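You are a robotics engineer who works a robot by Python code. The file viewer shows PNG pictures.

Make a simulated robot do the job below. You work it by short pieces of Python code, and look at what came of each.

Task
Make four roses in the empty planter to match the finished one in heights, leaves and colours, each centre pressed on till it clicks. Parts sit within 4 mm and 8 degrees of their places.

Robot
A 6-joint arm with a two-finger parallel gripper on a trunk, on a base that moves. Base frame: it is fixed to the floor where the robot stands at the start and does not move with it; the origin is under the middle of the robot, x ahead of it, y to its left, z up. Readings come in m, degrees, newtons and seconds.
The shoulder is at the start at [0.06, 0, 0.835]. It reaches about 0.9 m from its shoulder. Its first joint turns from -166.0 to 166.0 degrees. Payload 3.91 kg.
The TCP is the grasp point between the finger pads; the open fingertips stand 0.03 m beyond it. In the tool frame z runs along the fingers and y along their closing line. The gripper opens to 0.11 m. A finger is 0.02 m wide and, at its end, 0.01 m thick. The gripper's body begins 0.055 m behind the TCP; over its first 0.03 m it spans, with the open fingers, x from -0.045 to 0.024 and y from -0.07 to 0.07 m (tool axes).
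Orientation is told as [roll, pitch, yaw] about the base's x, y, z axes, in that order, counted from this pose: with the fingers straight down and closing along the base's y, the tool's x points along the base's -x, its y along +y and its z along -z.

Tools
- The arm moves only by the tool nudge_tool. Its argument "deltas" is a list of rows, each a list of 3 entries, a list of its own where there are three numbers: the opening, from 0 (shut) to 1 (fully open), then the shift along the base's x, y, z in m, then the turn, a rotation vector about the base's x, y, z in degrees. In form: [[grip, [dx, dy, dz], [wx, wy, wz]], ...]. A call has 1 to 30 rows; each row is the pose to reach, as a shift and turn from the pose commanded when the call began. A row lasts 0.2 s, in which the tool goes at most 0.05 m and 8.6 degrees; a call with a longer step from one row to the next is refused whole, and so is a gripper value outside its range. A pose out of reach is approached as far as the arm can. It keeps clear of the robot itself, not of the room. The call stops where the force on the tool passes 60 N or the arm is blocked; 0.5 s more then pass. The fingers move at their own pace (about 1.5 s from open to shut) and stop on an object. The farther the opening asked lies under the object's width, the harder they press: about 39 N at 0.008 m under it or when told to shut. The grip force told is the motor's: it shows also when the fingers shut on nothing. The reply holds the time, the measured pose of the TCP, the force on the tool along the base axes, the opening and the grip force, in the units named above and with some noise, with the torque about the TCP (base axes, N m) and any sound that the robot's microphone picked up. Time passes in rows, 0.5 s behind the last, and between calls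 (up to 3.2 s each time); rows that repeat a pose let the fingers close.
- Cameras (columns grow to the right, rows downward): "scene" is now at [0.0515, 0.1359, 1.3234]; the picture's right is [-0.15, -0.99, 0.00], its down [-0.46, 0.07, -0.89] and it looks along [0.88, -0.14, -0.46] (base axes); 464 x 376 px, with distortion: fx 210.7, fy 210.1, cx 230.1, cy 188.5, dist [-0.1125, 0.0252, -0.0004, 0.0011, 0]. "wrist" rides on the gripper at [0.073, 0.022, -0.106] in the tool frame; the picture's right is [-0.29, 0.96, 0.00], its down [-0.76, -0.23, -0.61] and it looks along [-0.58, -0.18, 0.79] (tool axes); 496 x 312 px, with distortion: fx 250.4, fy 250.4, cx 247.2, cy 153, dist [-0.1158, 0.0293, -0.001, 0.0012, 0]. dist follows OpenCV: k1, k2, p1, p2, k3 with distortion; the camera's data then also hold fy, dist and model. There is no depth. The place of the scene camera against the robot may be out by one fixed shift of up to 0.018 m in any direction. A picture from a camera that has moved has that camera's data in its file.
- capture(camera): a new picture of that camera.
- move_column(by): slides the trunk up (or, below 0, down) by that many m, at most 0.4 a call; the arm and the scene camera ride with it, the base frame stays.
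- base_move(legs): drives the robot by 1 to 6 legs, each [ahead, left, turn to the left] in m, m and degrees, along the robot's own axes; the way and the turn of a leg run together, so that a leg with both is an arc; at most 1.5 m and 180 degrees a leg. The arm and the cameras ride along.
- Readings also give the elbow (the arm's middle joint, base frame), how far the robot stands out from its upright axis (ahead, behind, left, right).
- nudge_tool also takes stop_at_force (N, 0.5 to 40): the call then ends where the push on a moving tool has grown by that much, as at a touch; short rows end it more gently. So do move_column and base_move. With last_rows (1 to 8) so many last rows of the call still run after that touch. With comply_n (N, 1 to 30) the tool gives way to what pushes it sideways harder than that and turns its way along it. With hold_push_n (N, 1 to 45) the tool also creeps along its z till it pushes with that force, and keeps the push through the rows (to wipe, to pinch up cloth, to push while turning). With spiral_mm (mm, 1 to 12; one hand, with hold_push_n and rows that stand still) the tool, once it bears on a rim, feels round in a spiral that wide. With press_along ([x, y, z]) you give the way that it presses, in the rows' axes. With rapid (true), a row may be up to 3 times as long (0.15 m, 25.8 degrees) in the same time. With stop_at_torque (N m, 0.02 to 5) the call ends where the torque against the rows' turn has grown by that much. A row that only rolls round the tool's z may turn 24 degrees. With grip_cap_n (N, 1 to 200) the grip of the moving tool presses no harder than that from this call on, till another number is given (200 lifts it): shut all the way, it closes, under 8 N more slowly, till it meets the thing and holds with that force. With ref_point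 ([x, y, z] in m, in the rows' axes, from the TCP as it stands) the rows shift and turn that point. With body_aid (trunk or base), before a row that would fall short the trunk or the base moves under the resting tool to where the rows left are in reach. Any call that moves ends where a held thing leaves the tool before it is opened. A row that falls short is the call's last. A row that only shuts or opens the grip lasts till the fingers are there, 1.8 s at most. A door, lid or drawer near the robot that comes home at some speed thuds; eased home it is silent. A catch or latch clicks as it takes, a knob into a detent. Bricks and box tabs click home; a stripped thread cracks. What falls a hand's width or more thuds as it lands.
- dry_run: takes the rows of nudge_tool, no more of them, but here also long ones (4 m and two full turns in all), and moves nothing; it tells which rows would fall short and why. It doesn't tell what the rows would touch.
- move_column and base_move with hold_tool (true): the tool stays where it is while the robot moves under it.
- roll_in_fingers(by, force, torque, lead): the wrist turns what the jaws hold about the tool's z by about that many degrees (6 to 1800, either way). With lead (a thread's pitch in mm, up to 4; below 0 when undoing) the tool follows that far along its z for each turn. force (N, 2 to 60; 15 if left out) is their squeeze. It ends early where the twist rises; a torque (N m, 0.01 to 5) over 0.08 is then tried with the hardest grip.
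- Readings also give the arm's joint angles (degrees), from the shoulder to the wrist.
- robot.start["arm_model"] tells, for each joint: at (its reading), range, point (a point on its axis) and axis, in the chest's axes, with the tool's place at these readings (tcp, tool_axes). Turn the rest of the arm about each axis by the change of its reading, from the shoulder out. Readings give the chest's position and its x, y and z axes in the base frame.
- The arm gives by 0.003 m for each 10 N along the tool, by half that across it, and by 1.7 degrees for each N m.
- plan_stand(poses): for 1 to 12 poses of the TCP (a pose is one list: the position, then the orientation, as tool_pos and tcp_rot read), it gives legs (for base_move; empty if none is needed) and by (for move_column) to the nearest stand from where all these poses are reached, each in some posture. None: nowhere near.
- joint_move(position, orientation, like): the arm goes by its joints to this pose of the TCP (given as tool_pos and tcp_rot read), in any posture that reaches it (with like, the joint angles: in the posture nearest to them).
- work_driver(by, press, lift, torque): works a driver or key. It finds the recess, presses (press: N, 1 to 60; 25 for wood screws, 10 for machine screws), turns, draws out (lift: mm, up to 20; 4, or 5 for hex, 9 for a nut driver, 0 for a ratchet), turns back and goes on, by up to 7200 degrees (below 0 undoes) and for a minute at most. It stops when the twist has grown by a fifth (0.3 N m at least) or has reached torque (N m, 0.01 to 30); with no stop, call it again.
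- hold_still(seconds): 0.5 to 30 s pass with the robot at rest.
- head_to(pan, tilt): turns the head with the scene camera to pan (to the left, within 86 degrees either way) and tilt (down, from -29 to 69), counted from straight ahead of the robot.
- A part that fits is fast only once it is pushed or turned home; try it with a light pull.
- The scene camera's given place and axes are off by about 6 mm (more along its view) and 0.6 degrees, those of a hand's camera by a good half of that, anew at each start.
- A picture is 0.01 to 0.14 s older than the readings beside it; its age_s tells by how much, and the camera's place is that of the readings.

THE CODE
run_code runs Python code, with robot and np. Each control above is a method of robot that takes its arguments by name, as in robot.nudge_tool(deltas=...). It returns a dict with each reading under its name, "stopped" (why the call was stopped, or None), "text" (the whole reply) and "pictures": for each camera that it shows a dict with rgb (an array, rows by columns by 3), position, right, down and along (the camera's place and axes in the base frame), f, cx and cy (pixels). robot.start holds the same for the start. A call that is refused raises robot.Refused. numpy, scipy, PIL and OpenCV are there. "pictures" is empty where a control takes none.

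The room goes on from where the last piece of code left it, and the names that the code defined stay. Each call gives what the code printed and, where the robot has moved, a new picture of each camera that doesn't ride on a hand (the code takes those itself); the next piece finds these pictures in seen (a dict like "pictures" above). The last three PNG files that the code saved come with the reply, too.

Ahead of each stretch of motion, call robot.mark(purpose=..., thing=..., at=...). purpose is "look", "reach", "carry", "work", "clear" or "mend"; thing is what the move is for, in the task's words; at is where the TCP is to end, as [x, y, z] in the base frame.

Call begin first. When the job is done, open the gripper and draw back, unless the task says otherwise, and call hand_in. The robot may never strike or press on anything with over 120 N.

Request:
begin()

```text
The code runs in /workdir/runs/start0.
t: 0.0
tool_pos: [0.3919, -0.0711, 1.0664]
tcp_rot: [0.0, 0.0, 0.0]
ft_force: [-0.4, -0.1, -1.1]
moment: [0.0, 0.0, 0.0]
width: 0.1098
gripper_force: 0.1
joint angles: [12.2, 6.1, 0.0, 66.7, 0.0, 107.2, -12.2]
elbow: [0.0682, -0.0044, 1.2016]
trunk travel left (down, up): [-0.275, 0.315]
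robot x, y, heading: [-0.0013, 0.0006, -0.3]
stands out: [0.437, 0.296, 0.296, 0.296]
chest position: [0.0006, 0.0009, 0.8349]
chest axes: [[1.0, 0.0, -0.0003], [0.0, 1.0, -0.0003], [0.0003, 0.0003, 1.0]]
head pan, tilt: [-8.9, 27.7]
at 0 s; pictures: scene
```

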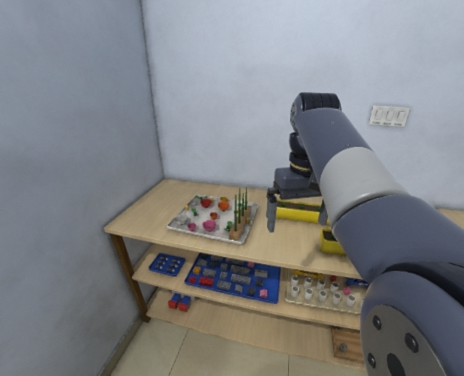

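```python
from PIL import Image
import cv2
print(robot.start.keys())
print(robot.start['arm_model'])
def save(p,name,s=3):
    im=Image.fromarray(p['rgb']); im=im.resize((im.width*s,im.height*s),Image.LANCZOS); im.save(name)
r=robot.capture(camera='scene'); print(r['text'])
ps=r['pictures']['scene']; print({k:v for k,v in ps.items() if k!='rgb'})
save(ps,'s.png')
r=robot.capture(camera='wrist'); pw=r['pictures']['wrist']; save(pw,'w.png'); print({k:v for k,v in pw.items() if k!='rgb'})
```

```text
dict_keys(['stopped', 'text', 't', 'tool_pos', 'tcp_rot', 'ft_force', 'moment', 'width', 'gripper_force', 'joint angles', 'elbow', 'trunk travel left (down, up)', 'robot x, y, heading', 'stands out', 'chest position', 'chest axes', 'head pan, tilt', 'pictures', 'arm_model'])
{'at': [12.25, 6.12, 0.0, 66.66, 0.0, 107.22, -12.25], 'range': [[-164.0, 164.0], [-84.0, 118.0], [0.0, 0.0], [2.0, 152.0], [-164.0, 164.0], [-115.0, 115.0], [-172.0, 172.0]], 'point': [[0.0598, -0.0002, -0.1655], [0.0598, -0.0003, 0.0002], [0.0711, -0.0028, 0.1088], [0.0685, -0.0023, 0.3653], [0.1775, -0.026, 0.3685], [0.3907, -0.0723, 0.4362], [0.3908, -0.0723, 0.3662]], 'axis': [[0.0003, 0.0003, -1.0], [0.2121, 0.9772, 0.0004], [0.0, 0.0, 0.0], [0.2121, 0.9772, 0.0004], [0.9334, -0.2027, 0.2962], [0.2121, 0.9772, 0.0003], [0.0003, 0.0003, -1.0]], 'slides': [False, False, False, False, False, False, False], 'tcp': [0.3908, -0.0722, 0.2312], 'tool_axes': [[-1.0, 0.0, -0.0003], [0.0, 1.0, 0.0003], [0.0003, 0.0003, -1.0]]}
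taken
{'position': array([0.0515, 0.1359, 1.3234]), 'right': array([-1.547e-01, -9.880e-01,  4.000e-04]), 'down': array([-0.4588,  0.0715, -0.8857]), 'along': array([ 0.875 , -0.1372, -0.4643]), 'f': 210.7, 'cx': 230.1, 'cy': 188.5, 'fy': 210.1, 'dist': array([-0.1125,  0.0252, -0.0004,  0.0011,  0.    ]), 'model': 'radial', 'age_s': 0.05}
{'position': array([ 0.3184, -0.0502,  1.171 ]), 'right': array([ 0.2904,  0.9569, -0.0016]), 'down': array([ 0.7601, -0.2296,  0.6079]), 'along': array([ 0.5814, -0.1777, -0.794 ]), 'f': 250.4, 'cx': 247.2, 'cy': 153.0, 'fy': 250.4, 'dist': array([-0.1158,  0.0293, -0.001 ,  0.0012,  0.    ]), 'model': 'radial', 'age_s': 0.039}
at 0 s; pictures: s.png, w.png
```

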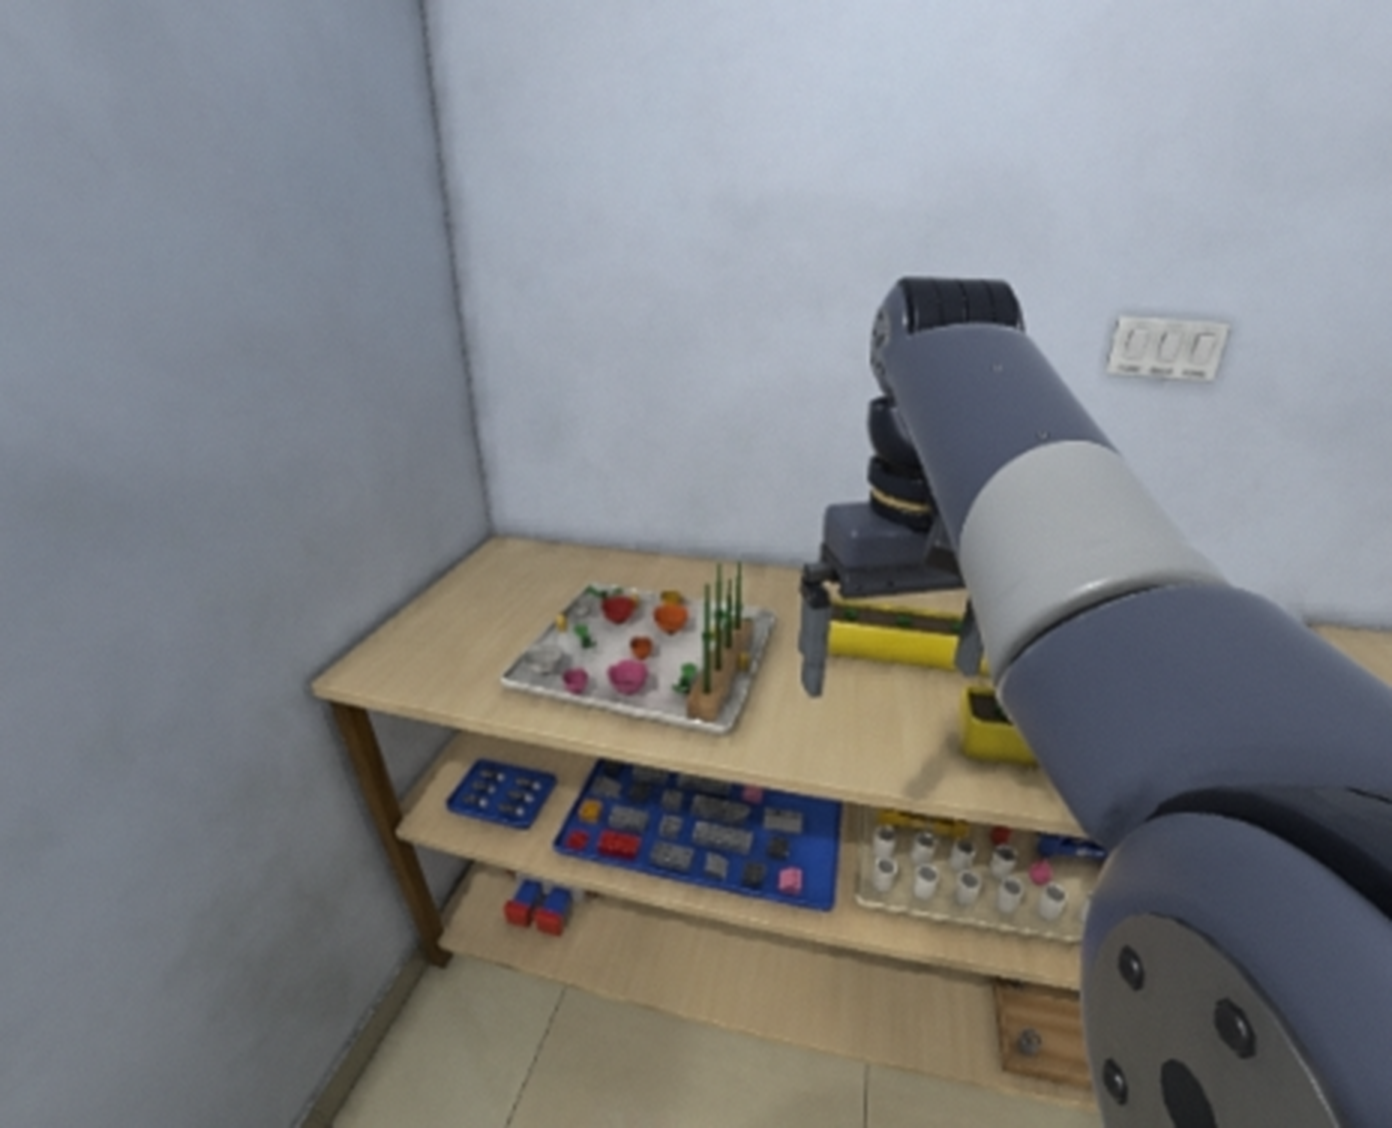

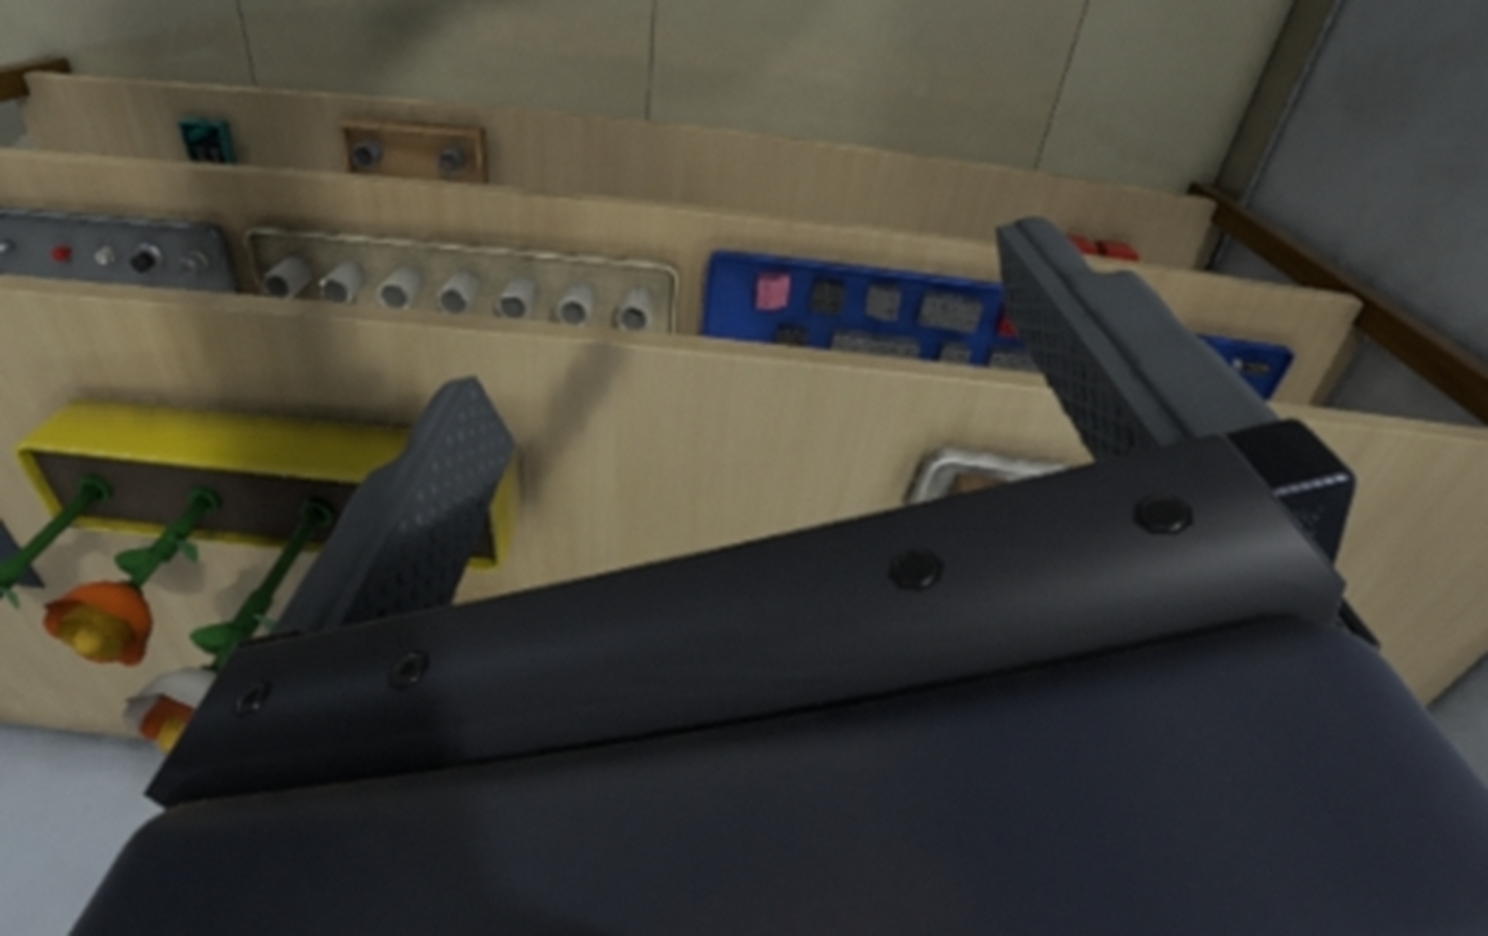

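```python
from scipy.spatial.transform import Rotation as Rot
np.set_printoptions(precision=4,suppress=True)
def K(p): return np.array([[p['f'],0,p['cx']],[0,p.get('fy',p['f']),p['cy']],[0,0,1.]])
def Rc(p):
    R=np.array([p['right'],p['down'],p['along']],float).T
    u,s,vt=np.linalg.svd(R); return u@vt
def ray(p,u,v):
    n=cv2.undistortPointsIter(np.array([[[u,v]]],float),K(p),np.array(p['dist'],float),None,None,(3,50,1e-9))[0,0]
    d=Rc(p)@np.array([n[0],n[1],1.]); return np.array(p['position'],float),d/np.linalg.norm(d)
def proj(p,X):
    X=np.atleast_2d(np.array(X,float)); Xc=(X-np.array(p['position']))@Rc(p)
    uv,_=cv2.projectPoints(Xc,np.zeros(3),np.zeros(3),K(p),np.array(p['dist'],float)); return uv[:,0].squeeze()
def onz(p,u,v,z):
    o,d=ray(p,u,v); return o+d*(z-o[2])/d[2]
def tri(obs):
    A=np.zeros((3,3));b=np.zeros(3);rs=[]
    for p,u,v in obs:
        o,d=ray(p,u,v);M=np.eye(3)-np.outer(d,d);A+=M;b+=M@o;rs.append((o,M))
    X=np.linalg.solve(A,b); return X,np.array([np.linalg.norm(M@(X-o)) for o,M in rs])
def crop(p,box,name,s=8,grid=10,gamma=1.0):
    from PIL import ImageDraw
    x0,y0,x1,y1=[int(round(b)) for b in box]
    a=p['rgb']
    if gamma!=1: a=(255*(a/255.)**gamma).astype(np.uint8)
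    im=Image.fromarray(a).crop((x0,y0,x1,y1)).resize(((x1-x0)*s,(y1-y0)*s),Image.BICUBIC)
    d=ImageDraw.Draw(im)
    if grid:
        for x in range((x0//grid+1)*grid,x1,grid):
            X=(x-x0+.5)*s; d.line([(X,0),(X,8)],fill=(255,255,0)); d.text((X+2,8),str(x),fill=(255,255,0))
        for y in range((y0//grid+1)*grid,y1,grid):
            Y=(y-y0+.5)*s; d.line([(0,Y),(8,Y)],fill=(255,255,0)); d.text((10,Y-4),str(y),fill=(255,255,0))
    if name: im.save(name)
    return im
S0=ps;W0=pw
print(tri([(ps,791/3,880/3),(pw,772/3,290/3)]))
print(tri([(ps,727/3,731/3),(pw,935/3,452/3)]))
print(tri([(ps,884/3,868/3),(pw,635/3,316/3)]))
crop(ps,(160,175,270,255),'a.png',12)
crop(ps,(260,180,370,270),'b.png',10)
```

```text
(array([ 0.6594, -0.1222,  0.4137]), array([0.002, 0.002]))
(array([ 0.6671, -0.0107,  0.7437]), array([0.0016, 0.0016]))
(array([ 0.6334, -0.2674,  0.4426]), array([0.0009, 0.0009]))
at 0 s; pictures: a.png, b.png
```

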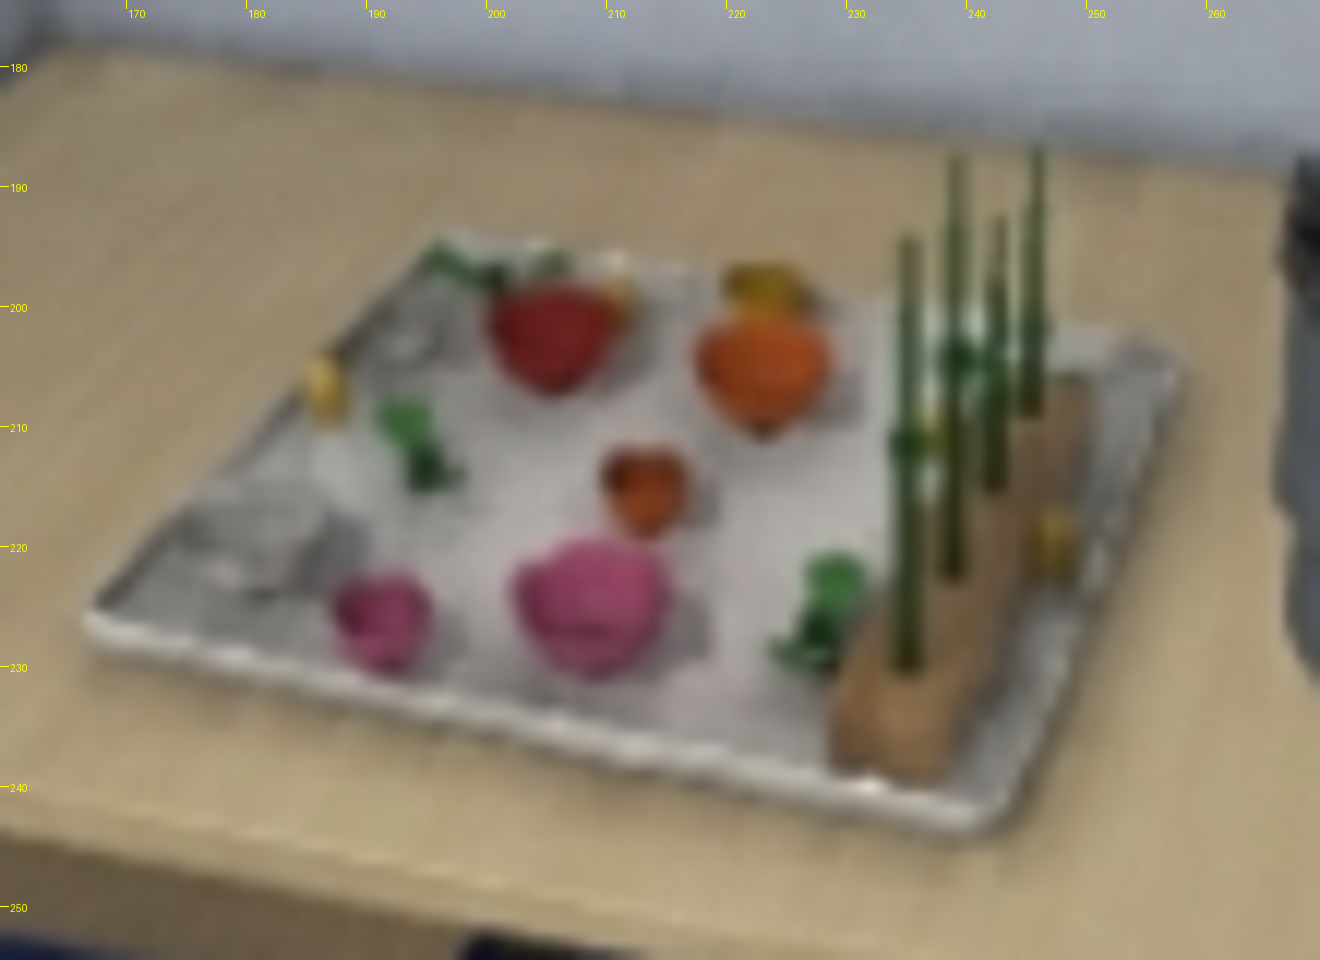

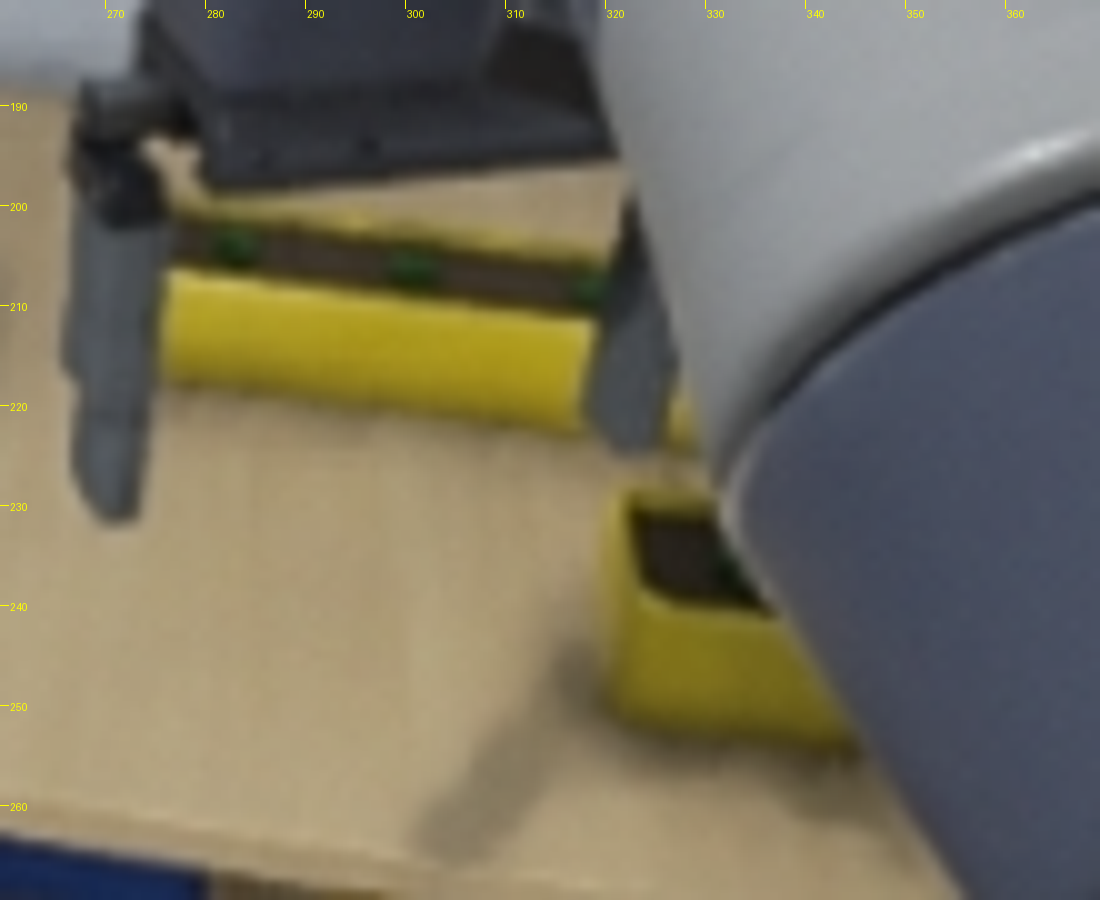

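```python
for n,(u,v,z) in dict(trayNL=(167,226,.745),trayNR=(242,243,.745),trayFR=(258,204,.745),trayFL=(196,194,.745),edgeL=(104,229,.73),edgeM=(280,265,.73),back=(165,178,.73),back2=(260,188,.73),
  sock0=(283,204,.78),sock1=(300.5,206,.78),sock2=(319,208,.78),pl=(278,218,.73),pl2=(318,223,.73),fin=(322,252,.73),stem0=(235,230,.765),stem1=(239,222,.765),stem2=(242,215,.765),stem3=(245.5,209,.765)).items():
    print(n,onz(ps,u,v,z))
for n,(u,v,z) in dict(s3=(95,488,.78),s2=(203,500,.78),s1=(316,513,.78),e=(0,280,.73),e2=(700,338,.73),e3=(1488,430,.73),c1=(75,403,.73),c2=(20,450,.785),c3=(497,567,.785)).items():
    print(n,onz(pw,u/3,v/3,z))
print(robot.start['text'])
```

```text
trayNL [0.828  0.2989 0.745 ]
trayNR [ 0.6717 -0.0093  0.745 ]
trayFR [ 0.9474 -0.1513  0.745 ]
trayFL [1.1048 0.1657 0.745 ]
edgeL [0.8622 0.5944 0.73  ]
edgeM [ 0.5502 -0.1253  0.73  ]
back [1.3898 0.3737 0.73  ]
back2 [ 1.1481 -0.2208  0.73  ]
sock0 [ 0.8735 -0.2554  0.78  ]
sock1 [ 0.8419 -0.3333  0.78  ]
sock2 [ 0.8099 -0.4149  0.78  ]
pl [ 0.8312 -0.2197  0.73  ]
pl2 [ 0.7602 -0.393   0.73  ]
fin [ 0.5823 -0.3122  0.73  ]
stem0 [0.7323 0.0085 0.765 ]
stem1 [ 0.7842 -0.0185  0.765 ]
stem2 [ 0.8347 -0.0425  0.765 ]
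stem3 [ 0.8816 -0.0694  0.765 ]
s3 [ 0.4927 -0.6041  0.78  ]
s2 [ 0.5272 -0.5261  0.78  ]
s1 [ 0.5628 -0.4475  0.78  ]
e [ 0.3465 -0.5923  0.73  ]
e2 [ 0.5371 -0.146   0.73  ]
e3 [0.7847 0.4225 0.73  ]
c1 [ 0.4431 -0.6211  0.73  ]
c2 [ 0.4455 -0.6263  0.785 ]
c3 [ 0.6451 -0.3395  0.785 ]
t: 0.0
tool_pos: [0.3919, -0.0711, 1.0664]
tcp_rot: [0.0, 0.0, 0.0]
ft_force: [-0.4, -0.1, -1.1]
moment: [0.0, 0.0, 0.0]
width: 0.1098
gripper_force: 0.1
joint angles: [12.2, 6.1, 0.0, 66.7, 0.0, 107.2, -12.2]
elbow: [0.0682, -0.0044, 1.2016]
trunk travel left (down, up): [-0.275, 0.315]
robot x, y, heading: [-0.0013, 0.0006, -0.3]
stands out: [0.437, 0.296, 0.296, 0.296]
chest position: [0.0006, 0.0009, 0.8349]
chest axes: [[1.0, 0.0, -0.0003], [0.0, 1.0, -0.0003], [0.0003, 0.0003, 1.0]]
head pan, tilt: [-8.9, 27.7]
at 0 s; pictures: none, as the robot has not moved
```

```python
for i in range(3):
    r=robot.capture(camera='wrist'); print(r.keys()); print(r['pictures']['wrist']['position'],r['pictures']['wrist']['along'])
R0=np.diag([-1.,1,-1])
def Rrpy(r,p,y): return Rot.from_euler('xyz',[r,p,y],degrees=True).as_matrix()@R0
def rpy(R): return Rot.from_matrix(R@R0.T).as_euler('xyz',degrees=True)
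TH=-24.
ea=np.array([np.cos(np.radians(TH)),np.sin(np.radians(TH)),0]); el=np.array([-ea[1],ea[0],0]); ez=np.array([0,0,1.])
def T(a,l,z): return a*ea+l*el+z*ez
def AL(X): X=np.array(X); return np.array([X@ea,X@el,X[2]])
# hand-eye
Rt=Rrpy(0,0,0)
print('cam in tool',Rt.T@(W0['position']-np.array(robot.start['tool_pos'])),Rt.T@Rc(W0))
p0=np.array(robot.start['tool_pos'])
P=T(0.50,-0.22,1.02); R=Rrpy(0,-30,-14)
print(P,R)
print(robot.dry_run(deltas=[[1,list(P-p0),list(Rot.from_matrix(R@Rt.T).as_rotvec(degrees=True))]]))
```

```text
dict_keys(['stopped', 'text', 'taken', 'pictures'])
[ 0.3184 -0.0502  1.171 ] [ 0.5814 -0.1777 -0.794 ]
dict_keys(['stopped', 'text', 'taken', 'pictures'])
[ 0.3184 -0.0502  1.171 ] [ 0.5814 -0.1777 -0.794 ]
dict_keys(['stopped', 'text', 'taken', 'pictures'])
[ 0.3184 -0.0502  1.171 ] [ 0.5814 -0.1777 -0.794 ]
cam in tool [ 0.0735  0.0209 -0.1046] [[-0.2904 -0.7601 -0.5814]
 [ 0.9569 -0.2296 -0.1777]
 [ 0.0016 -0.6079  0.794 ]]
[ 0.3673 -0.4043  1.02  ] [[-0.8403  0.2419  0.4851]
 [ 0.2095  0.9703 -0.121 ]
 [-0.5    -0.     -0.866 ]]
{'stopped': None, 'text': 'every row is in reach', 'every row is in reach': '', 'pictures': {}}
at 0 s; pictures: scene
```

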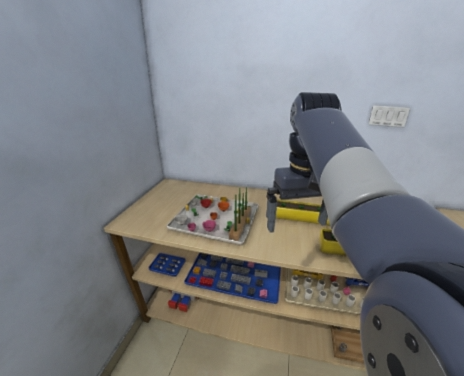

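```python
CT=np.array([0.073,0.022,-0.106]); CR=Rt.T@Rc(W0)
def campose(P,R):
    q=dict(W0); M=R@CR; q.update(position=np.array(P)+R@CT,right=M[:,0],down=M[:,1],along=M[:,2]); return q
def Rz(d): return Rot.from_euler('z',d,degrees=True).as_matrix()
def Rax(ax,d): return Rot.from_rotvec(np.array(ax,float)/np.linalg.norm(ax)*d,degrees=True).as_matrix()
class St: pass
st=St(); st.P=np.array([0.3914,-0.0713,1.0664]); st.R=Rrpy(0,0,0); st.g=1.0; st.last=None
def brief(r):
    print({k:r[k] for k in ['t','tool_pos','tcp_rot','ft_force','moment','width','gripper_force','joint angles','stopped'] if k in r})
    extra=[l for l in r['text'].split('\n') if l.split(':')[0] not in ['t','tool_pos','tcp_rot','ft_force','moment','width','gripper_force','joint angles','elbow','trunk travel left (down, up)','robot x, y, heading','stands out','chest position','chest axes','head pan, tilt']]
    if extra: print('  ',extra)
def path_rows(wps,vmax=0.04,wmax=7.5,ease=True,P0=None,R0_=None,g0=None,blend=0.02,minrows=1):
    # wps: list of (P,R,g); rounded polyline with eased timing
    P0=st.P if P0 is None else P0; Rs=st.R if R0_ is None else R0_; g0=st.g if g0 is None else g0
    pts=[(np.array(P0,float),Rs,g0)]
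    for P,R,g in wps:
        pts.append((np.array(P,float) if P is not None else pts[-1][0],R if R is not None else pts[-1][1],g if g is not None else pts[-1][2]))
    D=[]
    for (Pa,Ra,ga),(Pb,Rb,gb) in zip(pts[:-1],pts[1:]):
        rv=Rot.from_matrix(Rb@Ra.T).as_rotvec()
        c=max(np.linalg.norm(Pb-Pa)/vmax,np.degrees(np.linalg.norm(rv))/wmax,1e-6)
        n=max(2,int(c*20))
        for t in np.arange(1,n+1)/n:
            D.append((c/n,Pa+(Pb-Pa)*t,Rot.from_rotvec(rv*t).as_matrix()@Ra,ga+(gb-ga)*t))
    s=np.concatenate([[0],np.cumsum([d[0] for d in D])]); D=[(0,)+pts[0]]+D
    L=s[-1]
    if ease:
        n=max(minrows,int(np.ceil(L+1.5)) if L>1.0 else int(np.ceil(L*2)) ,1)
        w=np.ones(n)
        if n>=4: w[0]=0.45; w[-1]=0.3; w[-2]=0.75
        elif n==3: w[0]=.7; w[-1]=.5
        elif n==2: w[-1]=.6
    else:
        n=max(minrows,int(np.ceil(L-1e-9)),1); w=np.ones(n)
    ss=np.cumsum(w)/w.sum()*L
    out=[]
    for x in ss:
        i=min(np.searchsorted(s,x-1e-12),len(D)-1); i=max(i,1); t=np.clip((x-s[i-1])/max(s[i]-s[i-1],1e-12),0,1)
        P=D[i-1][1]*(1-t)+D[i][1]*t
        R=Rot.from_rotvec(Rot.from_matrix(D[i][2]@D[i-1][2].T).as_rotvec()*t).as_matrix()@D[i-1][2]
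        out.append((P,R,float(np.clip(D[i-1][3]*(1-t)+D[i][3]*t,0,1))))
    return out
def to_deltas(rows,P0=None,Rr=None):
    P0=st.P if P0 is None else P0; Rr=st.R if Rr is None else Rr
    return [[float(g),[float(x) for x in P-P0],[float(x) for x in Rot.from_matrix(R@Rr.T).as_rotvec(degrees=True)]] for P,R,g in rows]
def sync(r):
    st.P=np.array(r['tool_pos']); st.R=Rrpy(*r['tcp_rot'])
def run_rows(rows,quiet=False,**kw):
    while rows:
        part,rows=rows[:30],rows[30:]
        r=robot.nudge_tool(deltas=to_deltas(part),**kw); st.last=r
        if r['stopped']:
            sync(r); st.g=part[-1][2]; break
        st.P,st.R,st.g=part[-1]
    if not quiet:
        brief(r); print('   err mm',(np.array(r['tool_pos'])-st.P)*1000)
    return r
def go(wps,vmax=0.04,wmax=7.5,ease=True,minrows=1,quiet=False,**kw):
    return run_rows(path_rows(wps,vmax,wmax,ease,minrows=minrows),quiet=quiet,**kw)
def dry(wps):
    rows=path_rows(wps)
    if len(rows)>30: rows=rows[::2]+[rows[-1]]
    return robot.dry_run(deltas=to_deltas(rows))['text']
PICS={}
def snap(name,cam='wrist',n=6):
    ps_=[robot.capture(camera=cam)['pictures'][cam] for i in range(n)]
    p=dict(ps_[-1]); p['rgb']=np.clip(np.mean([q['rgb'].astype(float) for q in ps_],0)+.5,0,255).astype(np.uint8)
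    PICS[name]=p; return p
def lookpose(C,az,elev):
    # camera at C, axis azimuth az, elevation (below horizontal) elev, level picture
    R=Rz(az+17.0)@R0
    right=(R@CR)[:,0]
    R=Rax(right,-(52.55-elev))@R
    return np.array(C)-R@CT,R
P,R=lookpose(T(0.43,-0.21,1.05),TH,17)
print(AL(P),rpy(R))
q=campose(P,R); print(q['along'])
for l in (-0.095,-0.18,-0.266,-0.351): print(proj(q,[T(.696,l,.78),T(.696,l,.98)]))
print(dry([(P,R,1)]))
```

```text
[ 0.5537 -0.2095  1.0081] [-11.7414 -33.7988  -3.3631]
[ 0.8742 -0.3875 -0.2926]
[[330.0553  23.1683]
 [349.6245 162.8998]]
[[269.0321  21.6847]
 [274.0874 162.9535]]
[[206.5378  21.8572]
 [196.056  162.7419]]
[[146.3757  23.627 ]
 [122.1935 162.2894]]
every row is in reach
at 0 s; pictures: scene
```

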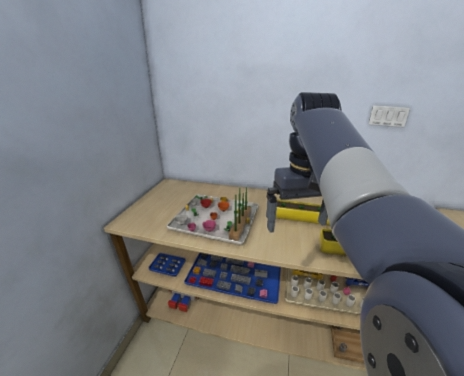

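```python
def onvert(p,u,v,xy):
    o,d=ray(p,u,v); t=((np.array(xy)[:2]-o[:2])@d[:2])/(d[:2]@d[:2]); X=o+d*t; return X,np.linalg.norm(X[:2]-np.array(xy)[:2])
print(onvert(W0,88/3,640/3,(0.5272,-0.5261)),onvert(W0,170/3,735/3,(0.5628,-0.4475)))
for C,e in [(T(0.42,-0.21,1.0),7),(T(0.42,-0.21,1.02),9)]:
    P,R=lookpose(C,TH,e)
    print(AL(P),rpy(R))
    q=campose(P,R)
    for l in (-0.095,-0.18,-0.266,-0.351): print(proj(q,[T(.696,l,.78),T(.696,l,.98)]).ravel())
    print(dry([(P,R,1)]))
```

```text
(array([ 0.5271, -0.5262,  0.9105]), np.float64(0.0001530596508614302)) (array([ 0.5606, -0.4488,  0.9647]), np.float64(0.002597609975549789))
[ 0.5491 -0.2094  0.9802] [-16.5224 -43.076   -0.3641]
[338.0346   7.1321 348.9631 165.4406]
[271.1299   5.2239 273.8433 165.5619]
[202.4642   5.4894 196.2511 165.3663]
[136.623    7.8247 122.7606 164.8782]
every row is in reach
[ 0.5483 -0.2095  0.9957] [-15.4615 -41.2371  -1.0794]
[335.2792   4.6042 348.1523 156.4297]
[270.4091   2.7854 273.6439 156.385 ]
[203.8972   3.0347 196.7111 156.2193]
[140.003    5.2585 123.7983 155.9481]
every row is in reach
at 0 s; pictures: scene
```

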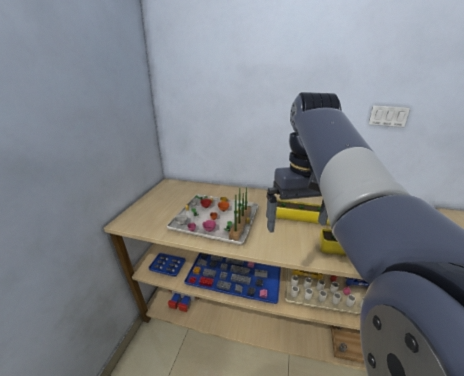

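```python
P,R=lookpose(T(0.42,-0.21,1.03),TH,11)
robot.mark(purpose='look',thing='finished planter',at=list(P))
r=go([(P,R,1)])
p=snap('m1')
print(p['position'],campose(P,R)['position'])
def flip(p,name,s=3,box=None,gamma=0.8):
    im=crop(p,box or (0,0,496,312),None,s,0,gamma).rotate(180); im.save(name)
crop(p,(0,0,496,312),'w.png',3,20,.8)
flip(p,'w2.png',6,(110,0,370,180))
```

```text
{'t': 3.3, 'tool_pos': [0.414, -0.4113, 1.0009], 'tcp_rot': [-14.5, -39.5, -1.8], 'ft_force': [-0.6, 0.1, 1.3], 'moment': [-0.02, 0.02, -0.01], 'width': 0.1098, 'gripper_force': 0.0, 'joint angles': [57.4, 18.7, 0.0, 72.0, 26.3, 55.7, -58.8], 'stopped': None}
   ["joints allow a turn about the tool's z of: [230.0, -110.0]"]
   err mm [-0.845   2.6892 -0.3417]
[ 0.2968 -0.3615  1.0296] [ 0.2983 -0.3627  1.03  ]
at 3 s; pictures: scene, w.png, w2.png
```

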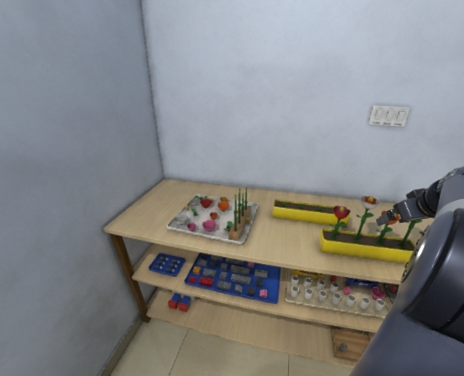

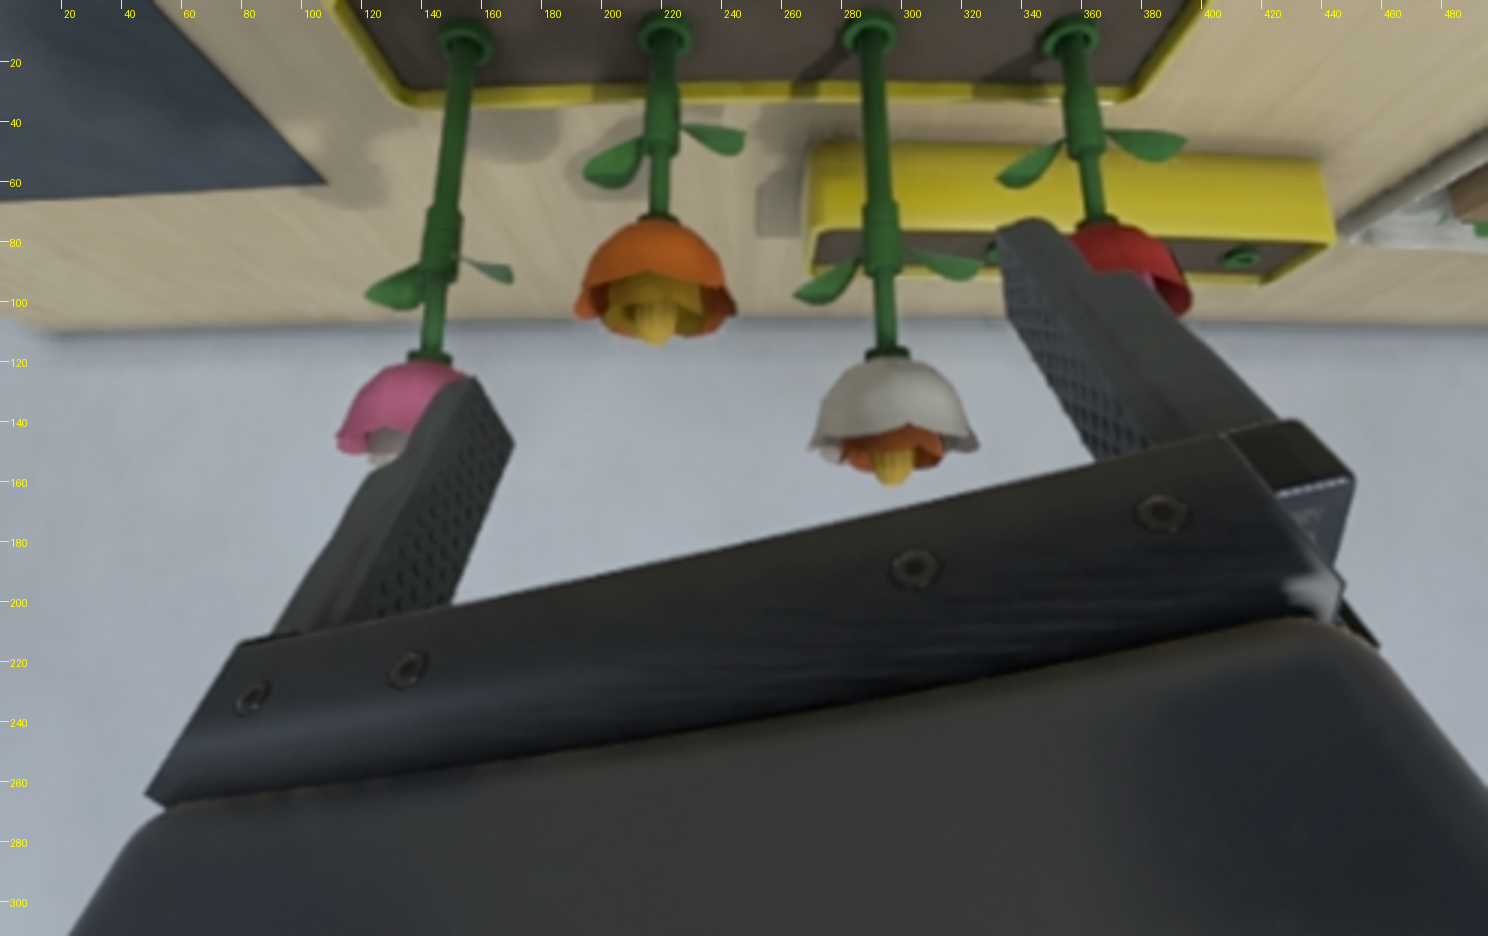

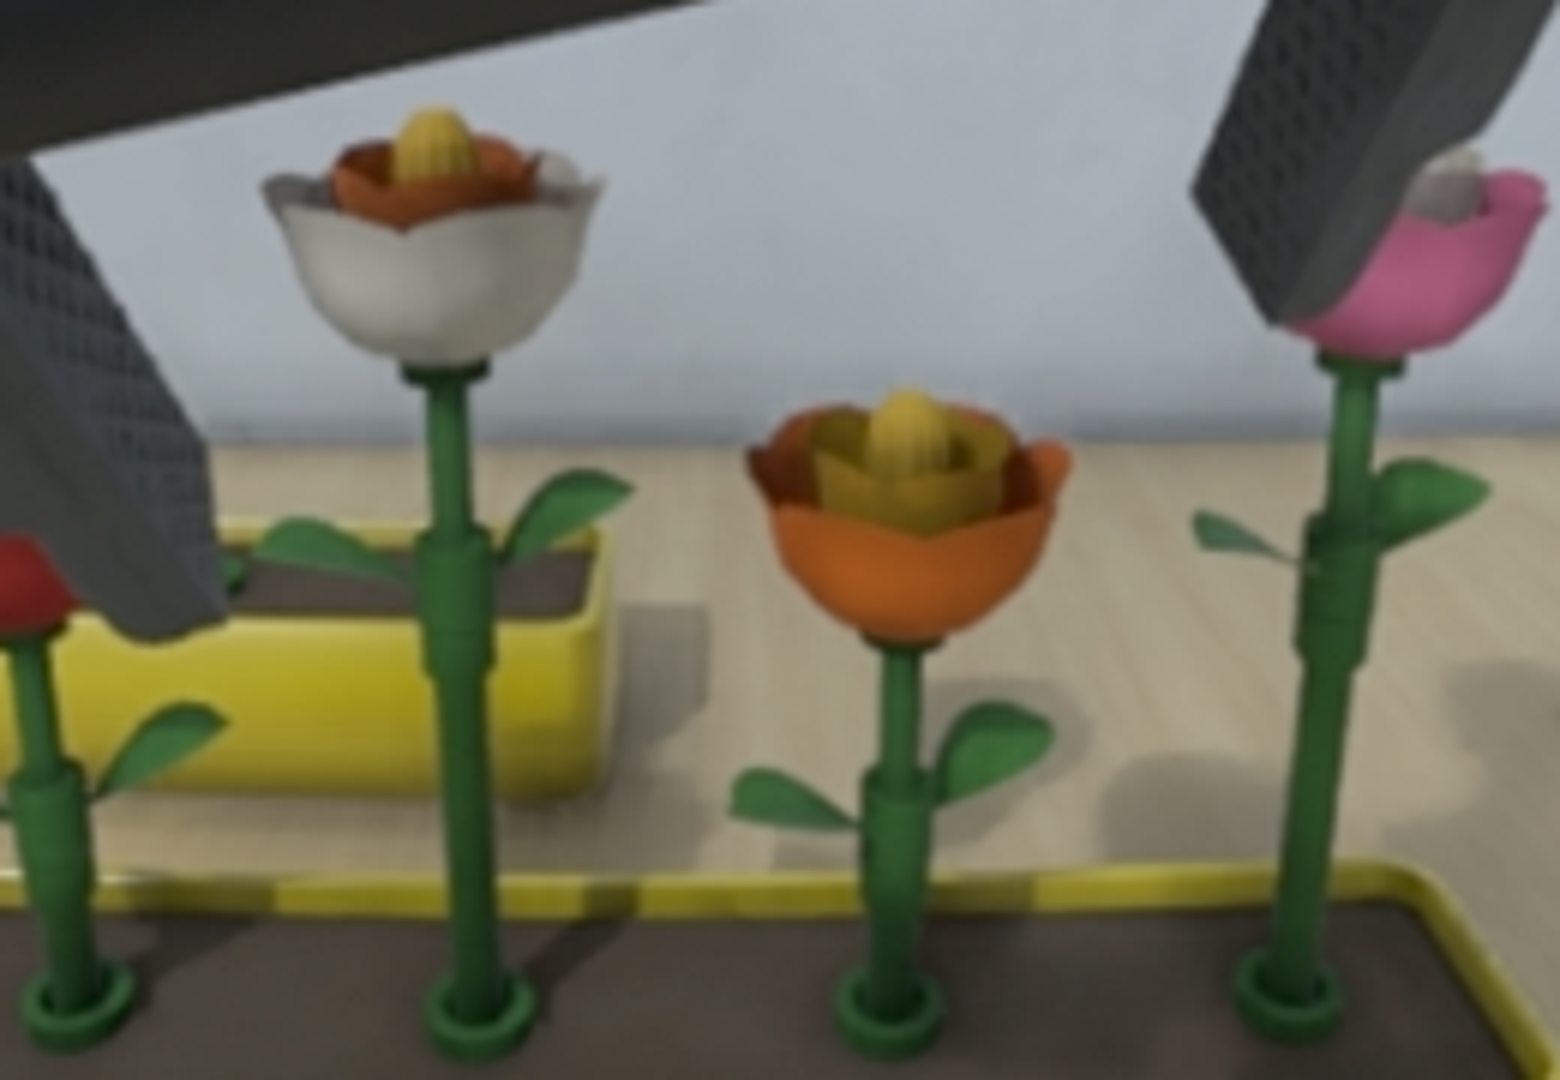

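```python
s1=snap('s1','scene',10)
crop(PICS['m1'],(110,0,260,165),'a.png',8,10,.8)
crop(PICS['m1'],(260,0,410,165),'b.png',8,10,.8)
crop(s1,(265,185,425,285),'c.png',9,10,.8)
```

```text
at 3 s; pictures: a.png, b.png, c.png
```

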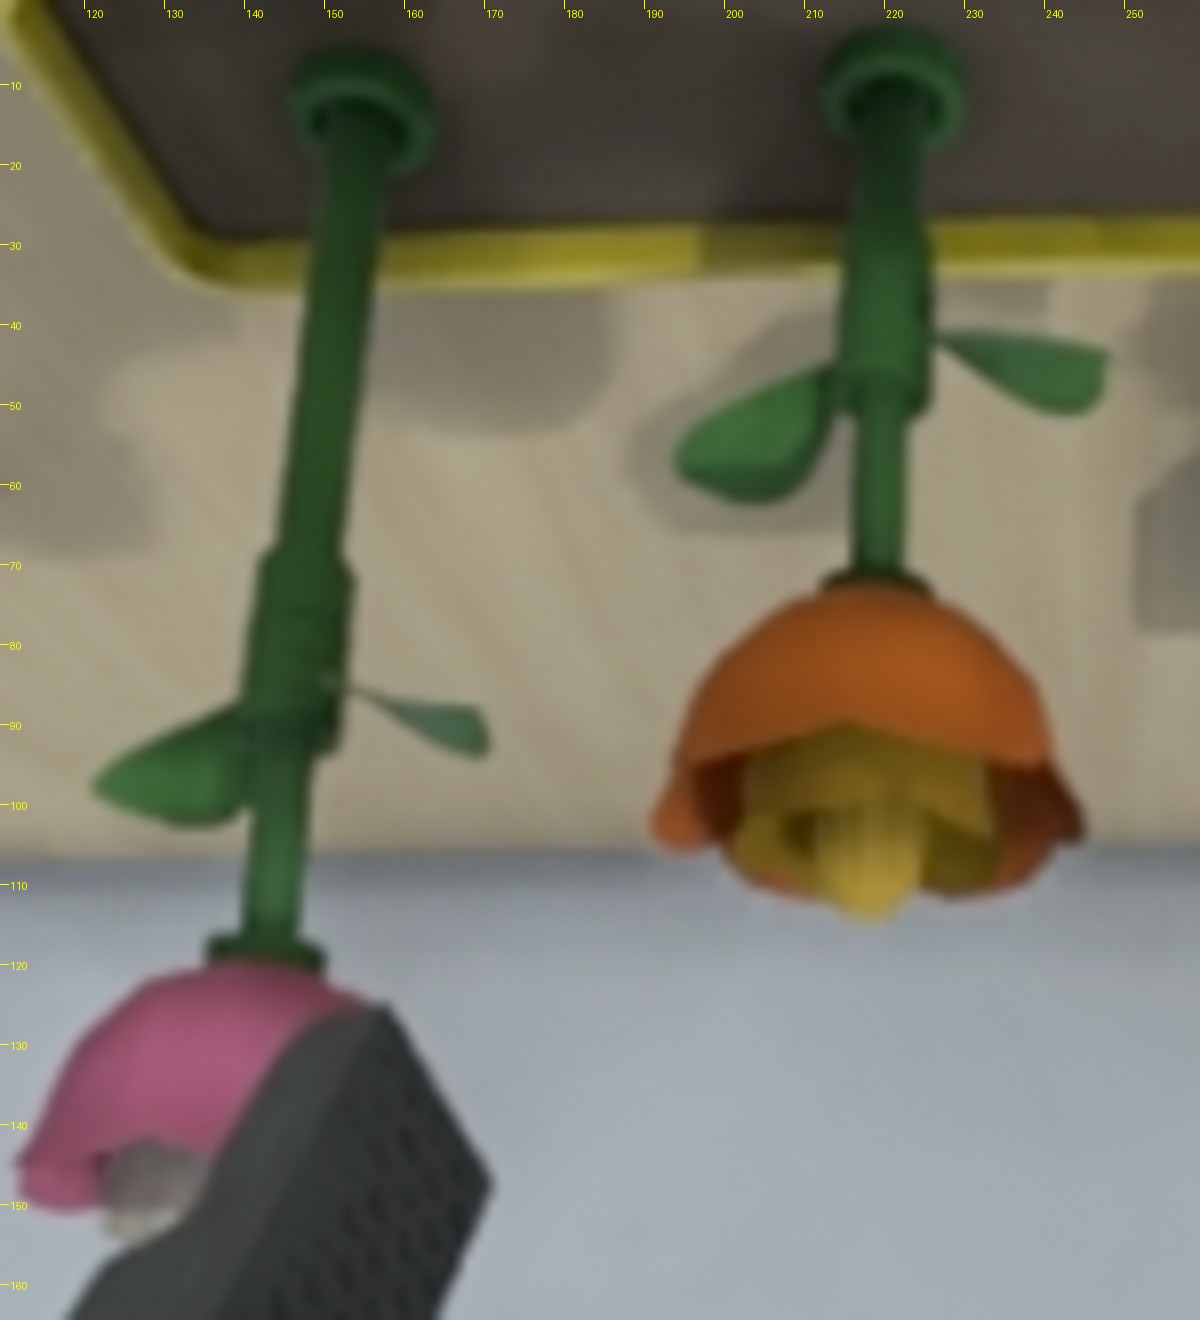

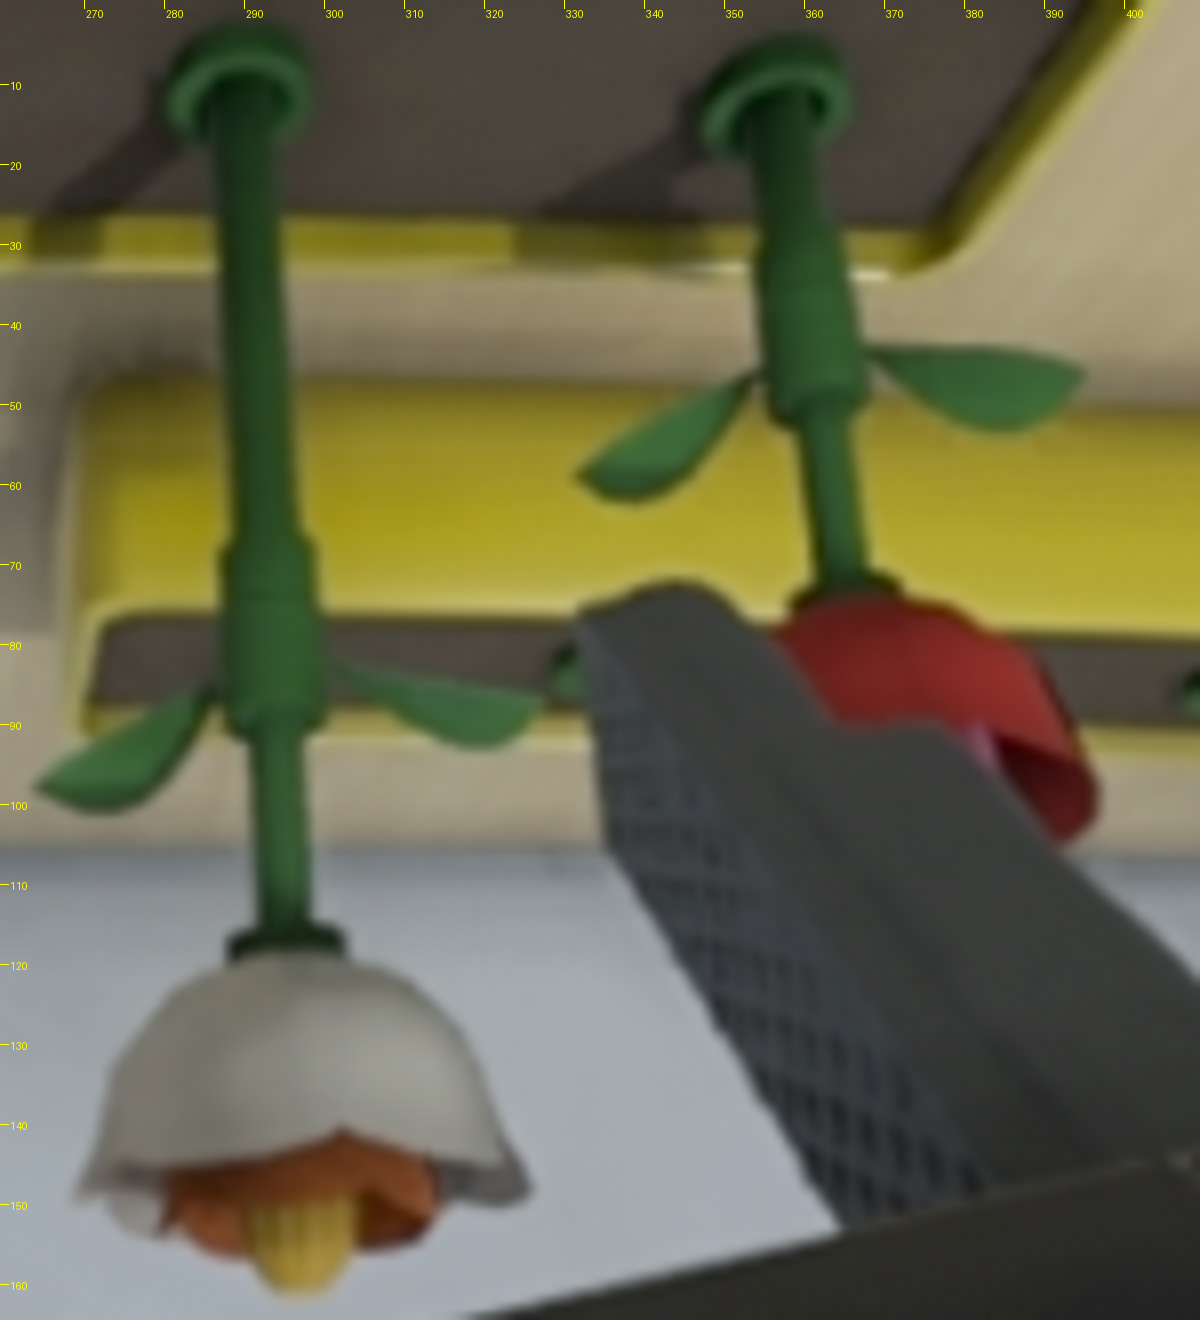

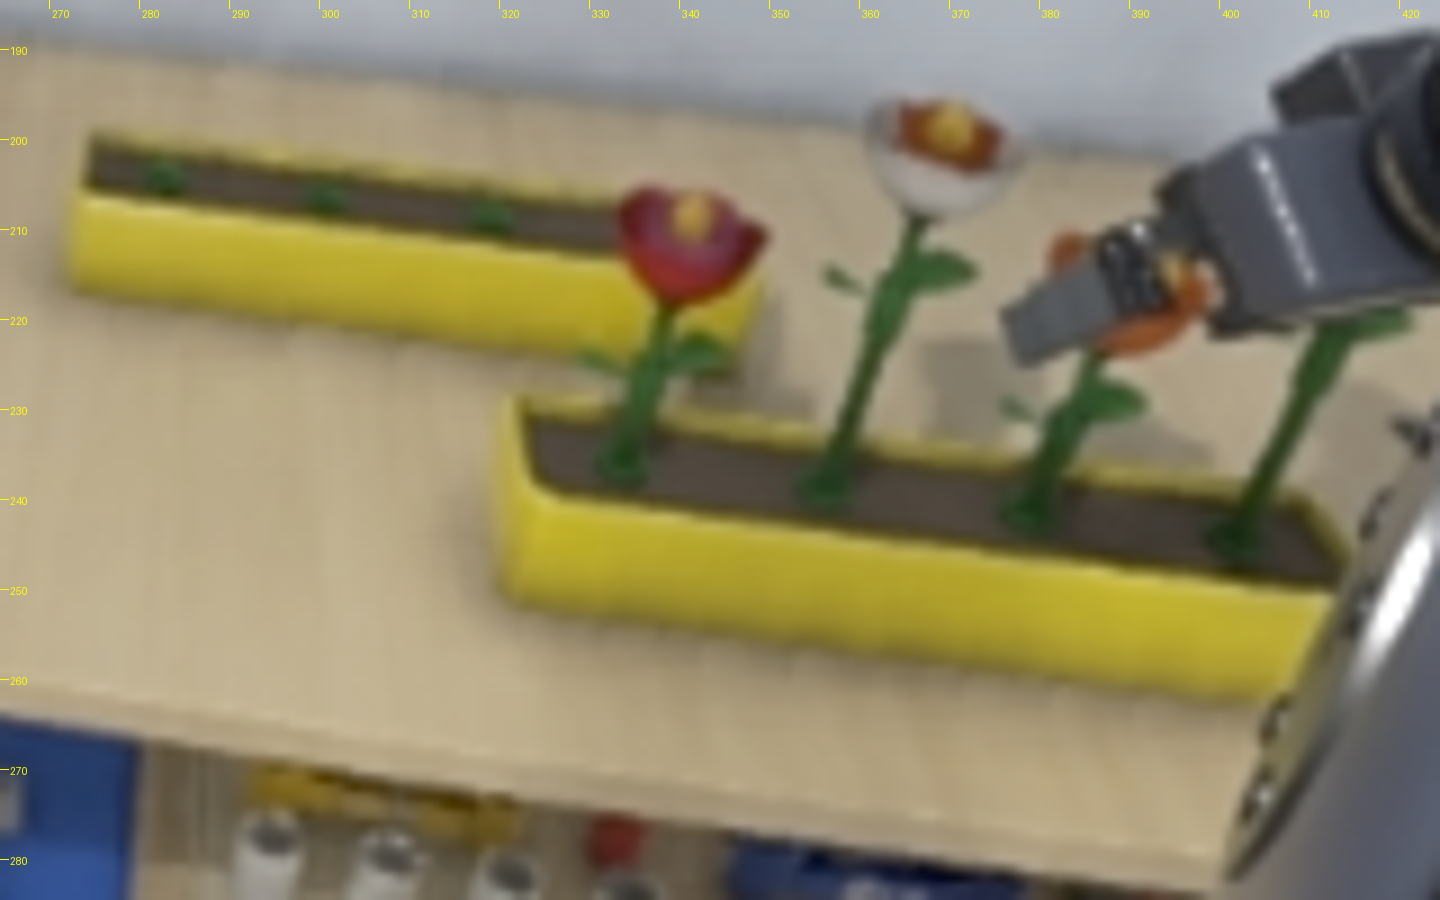

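```python
crop(W0,(0,125,180,265),'a.png',8,10,.7)
crop(s1,(160,175,270,255),'b.png',12)
```

```text
at 3 s; pictures: a.png, b.png
```

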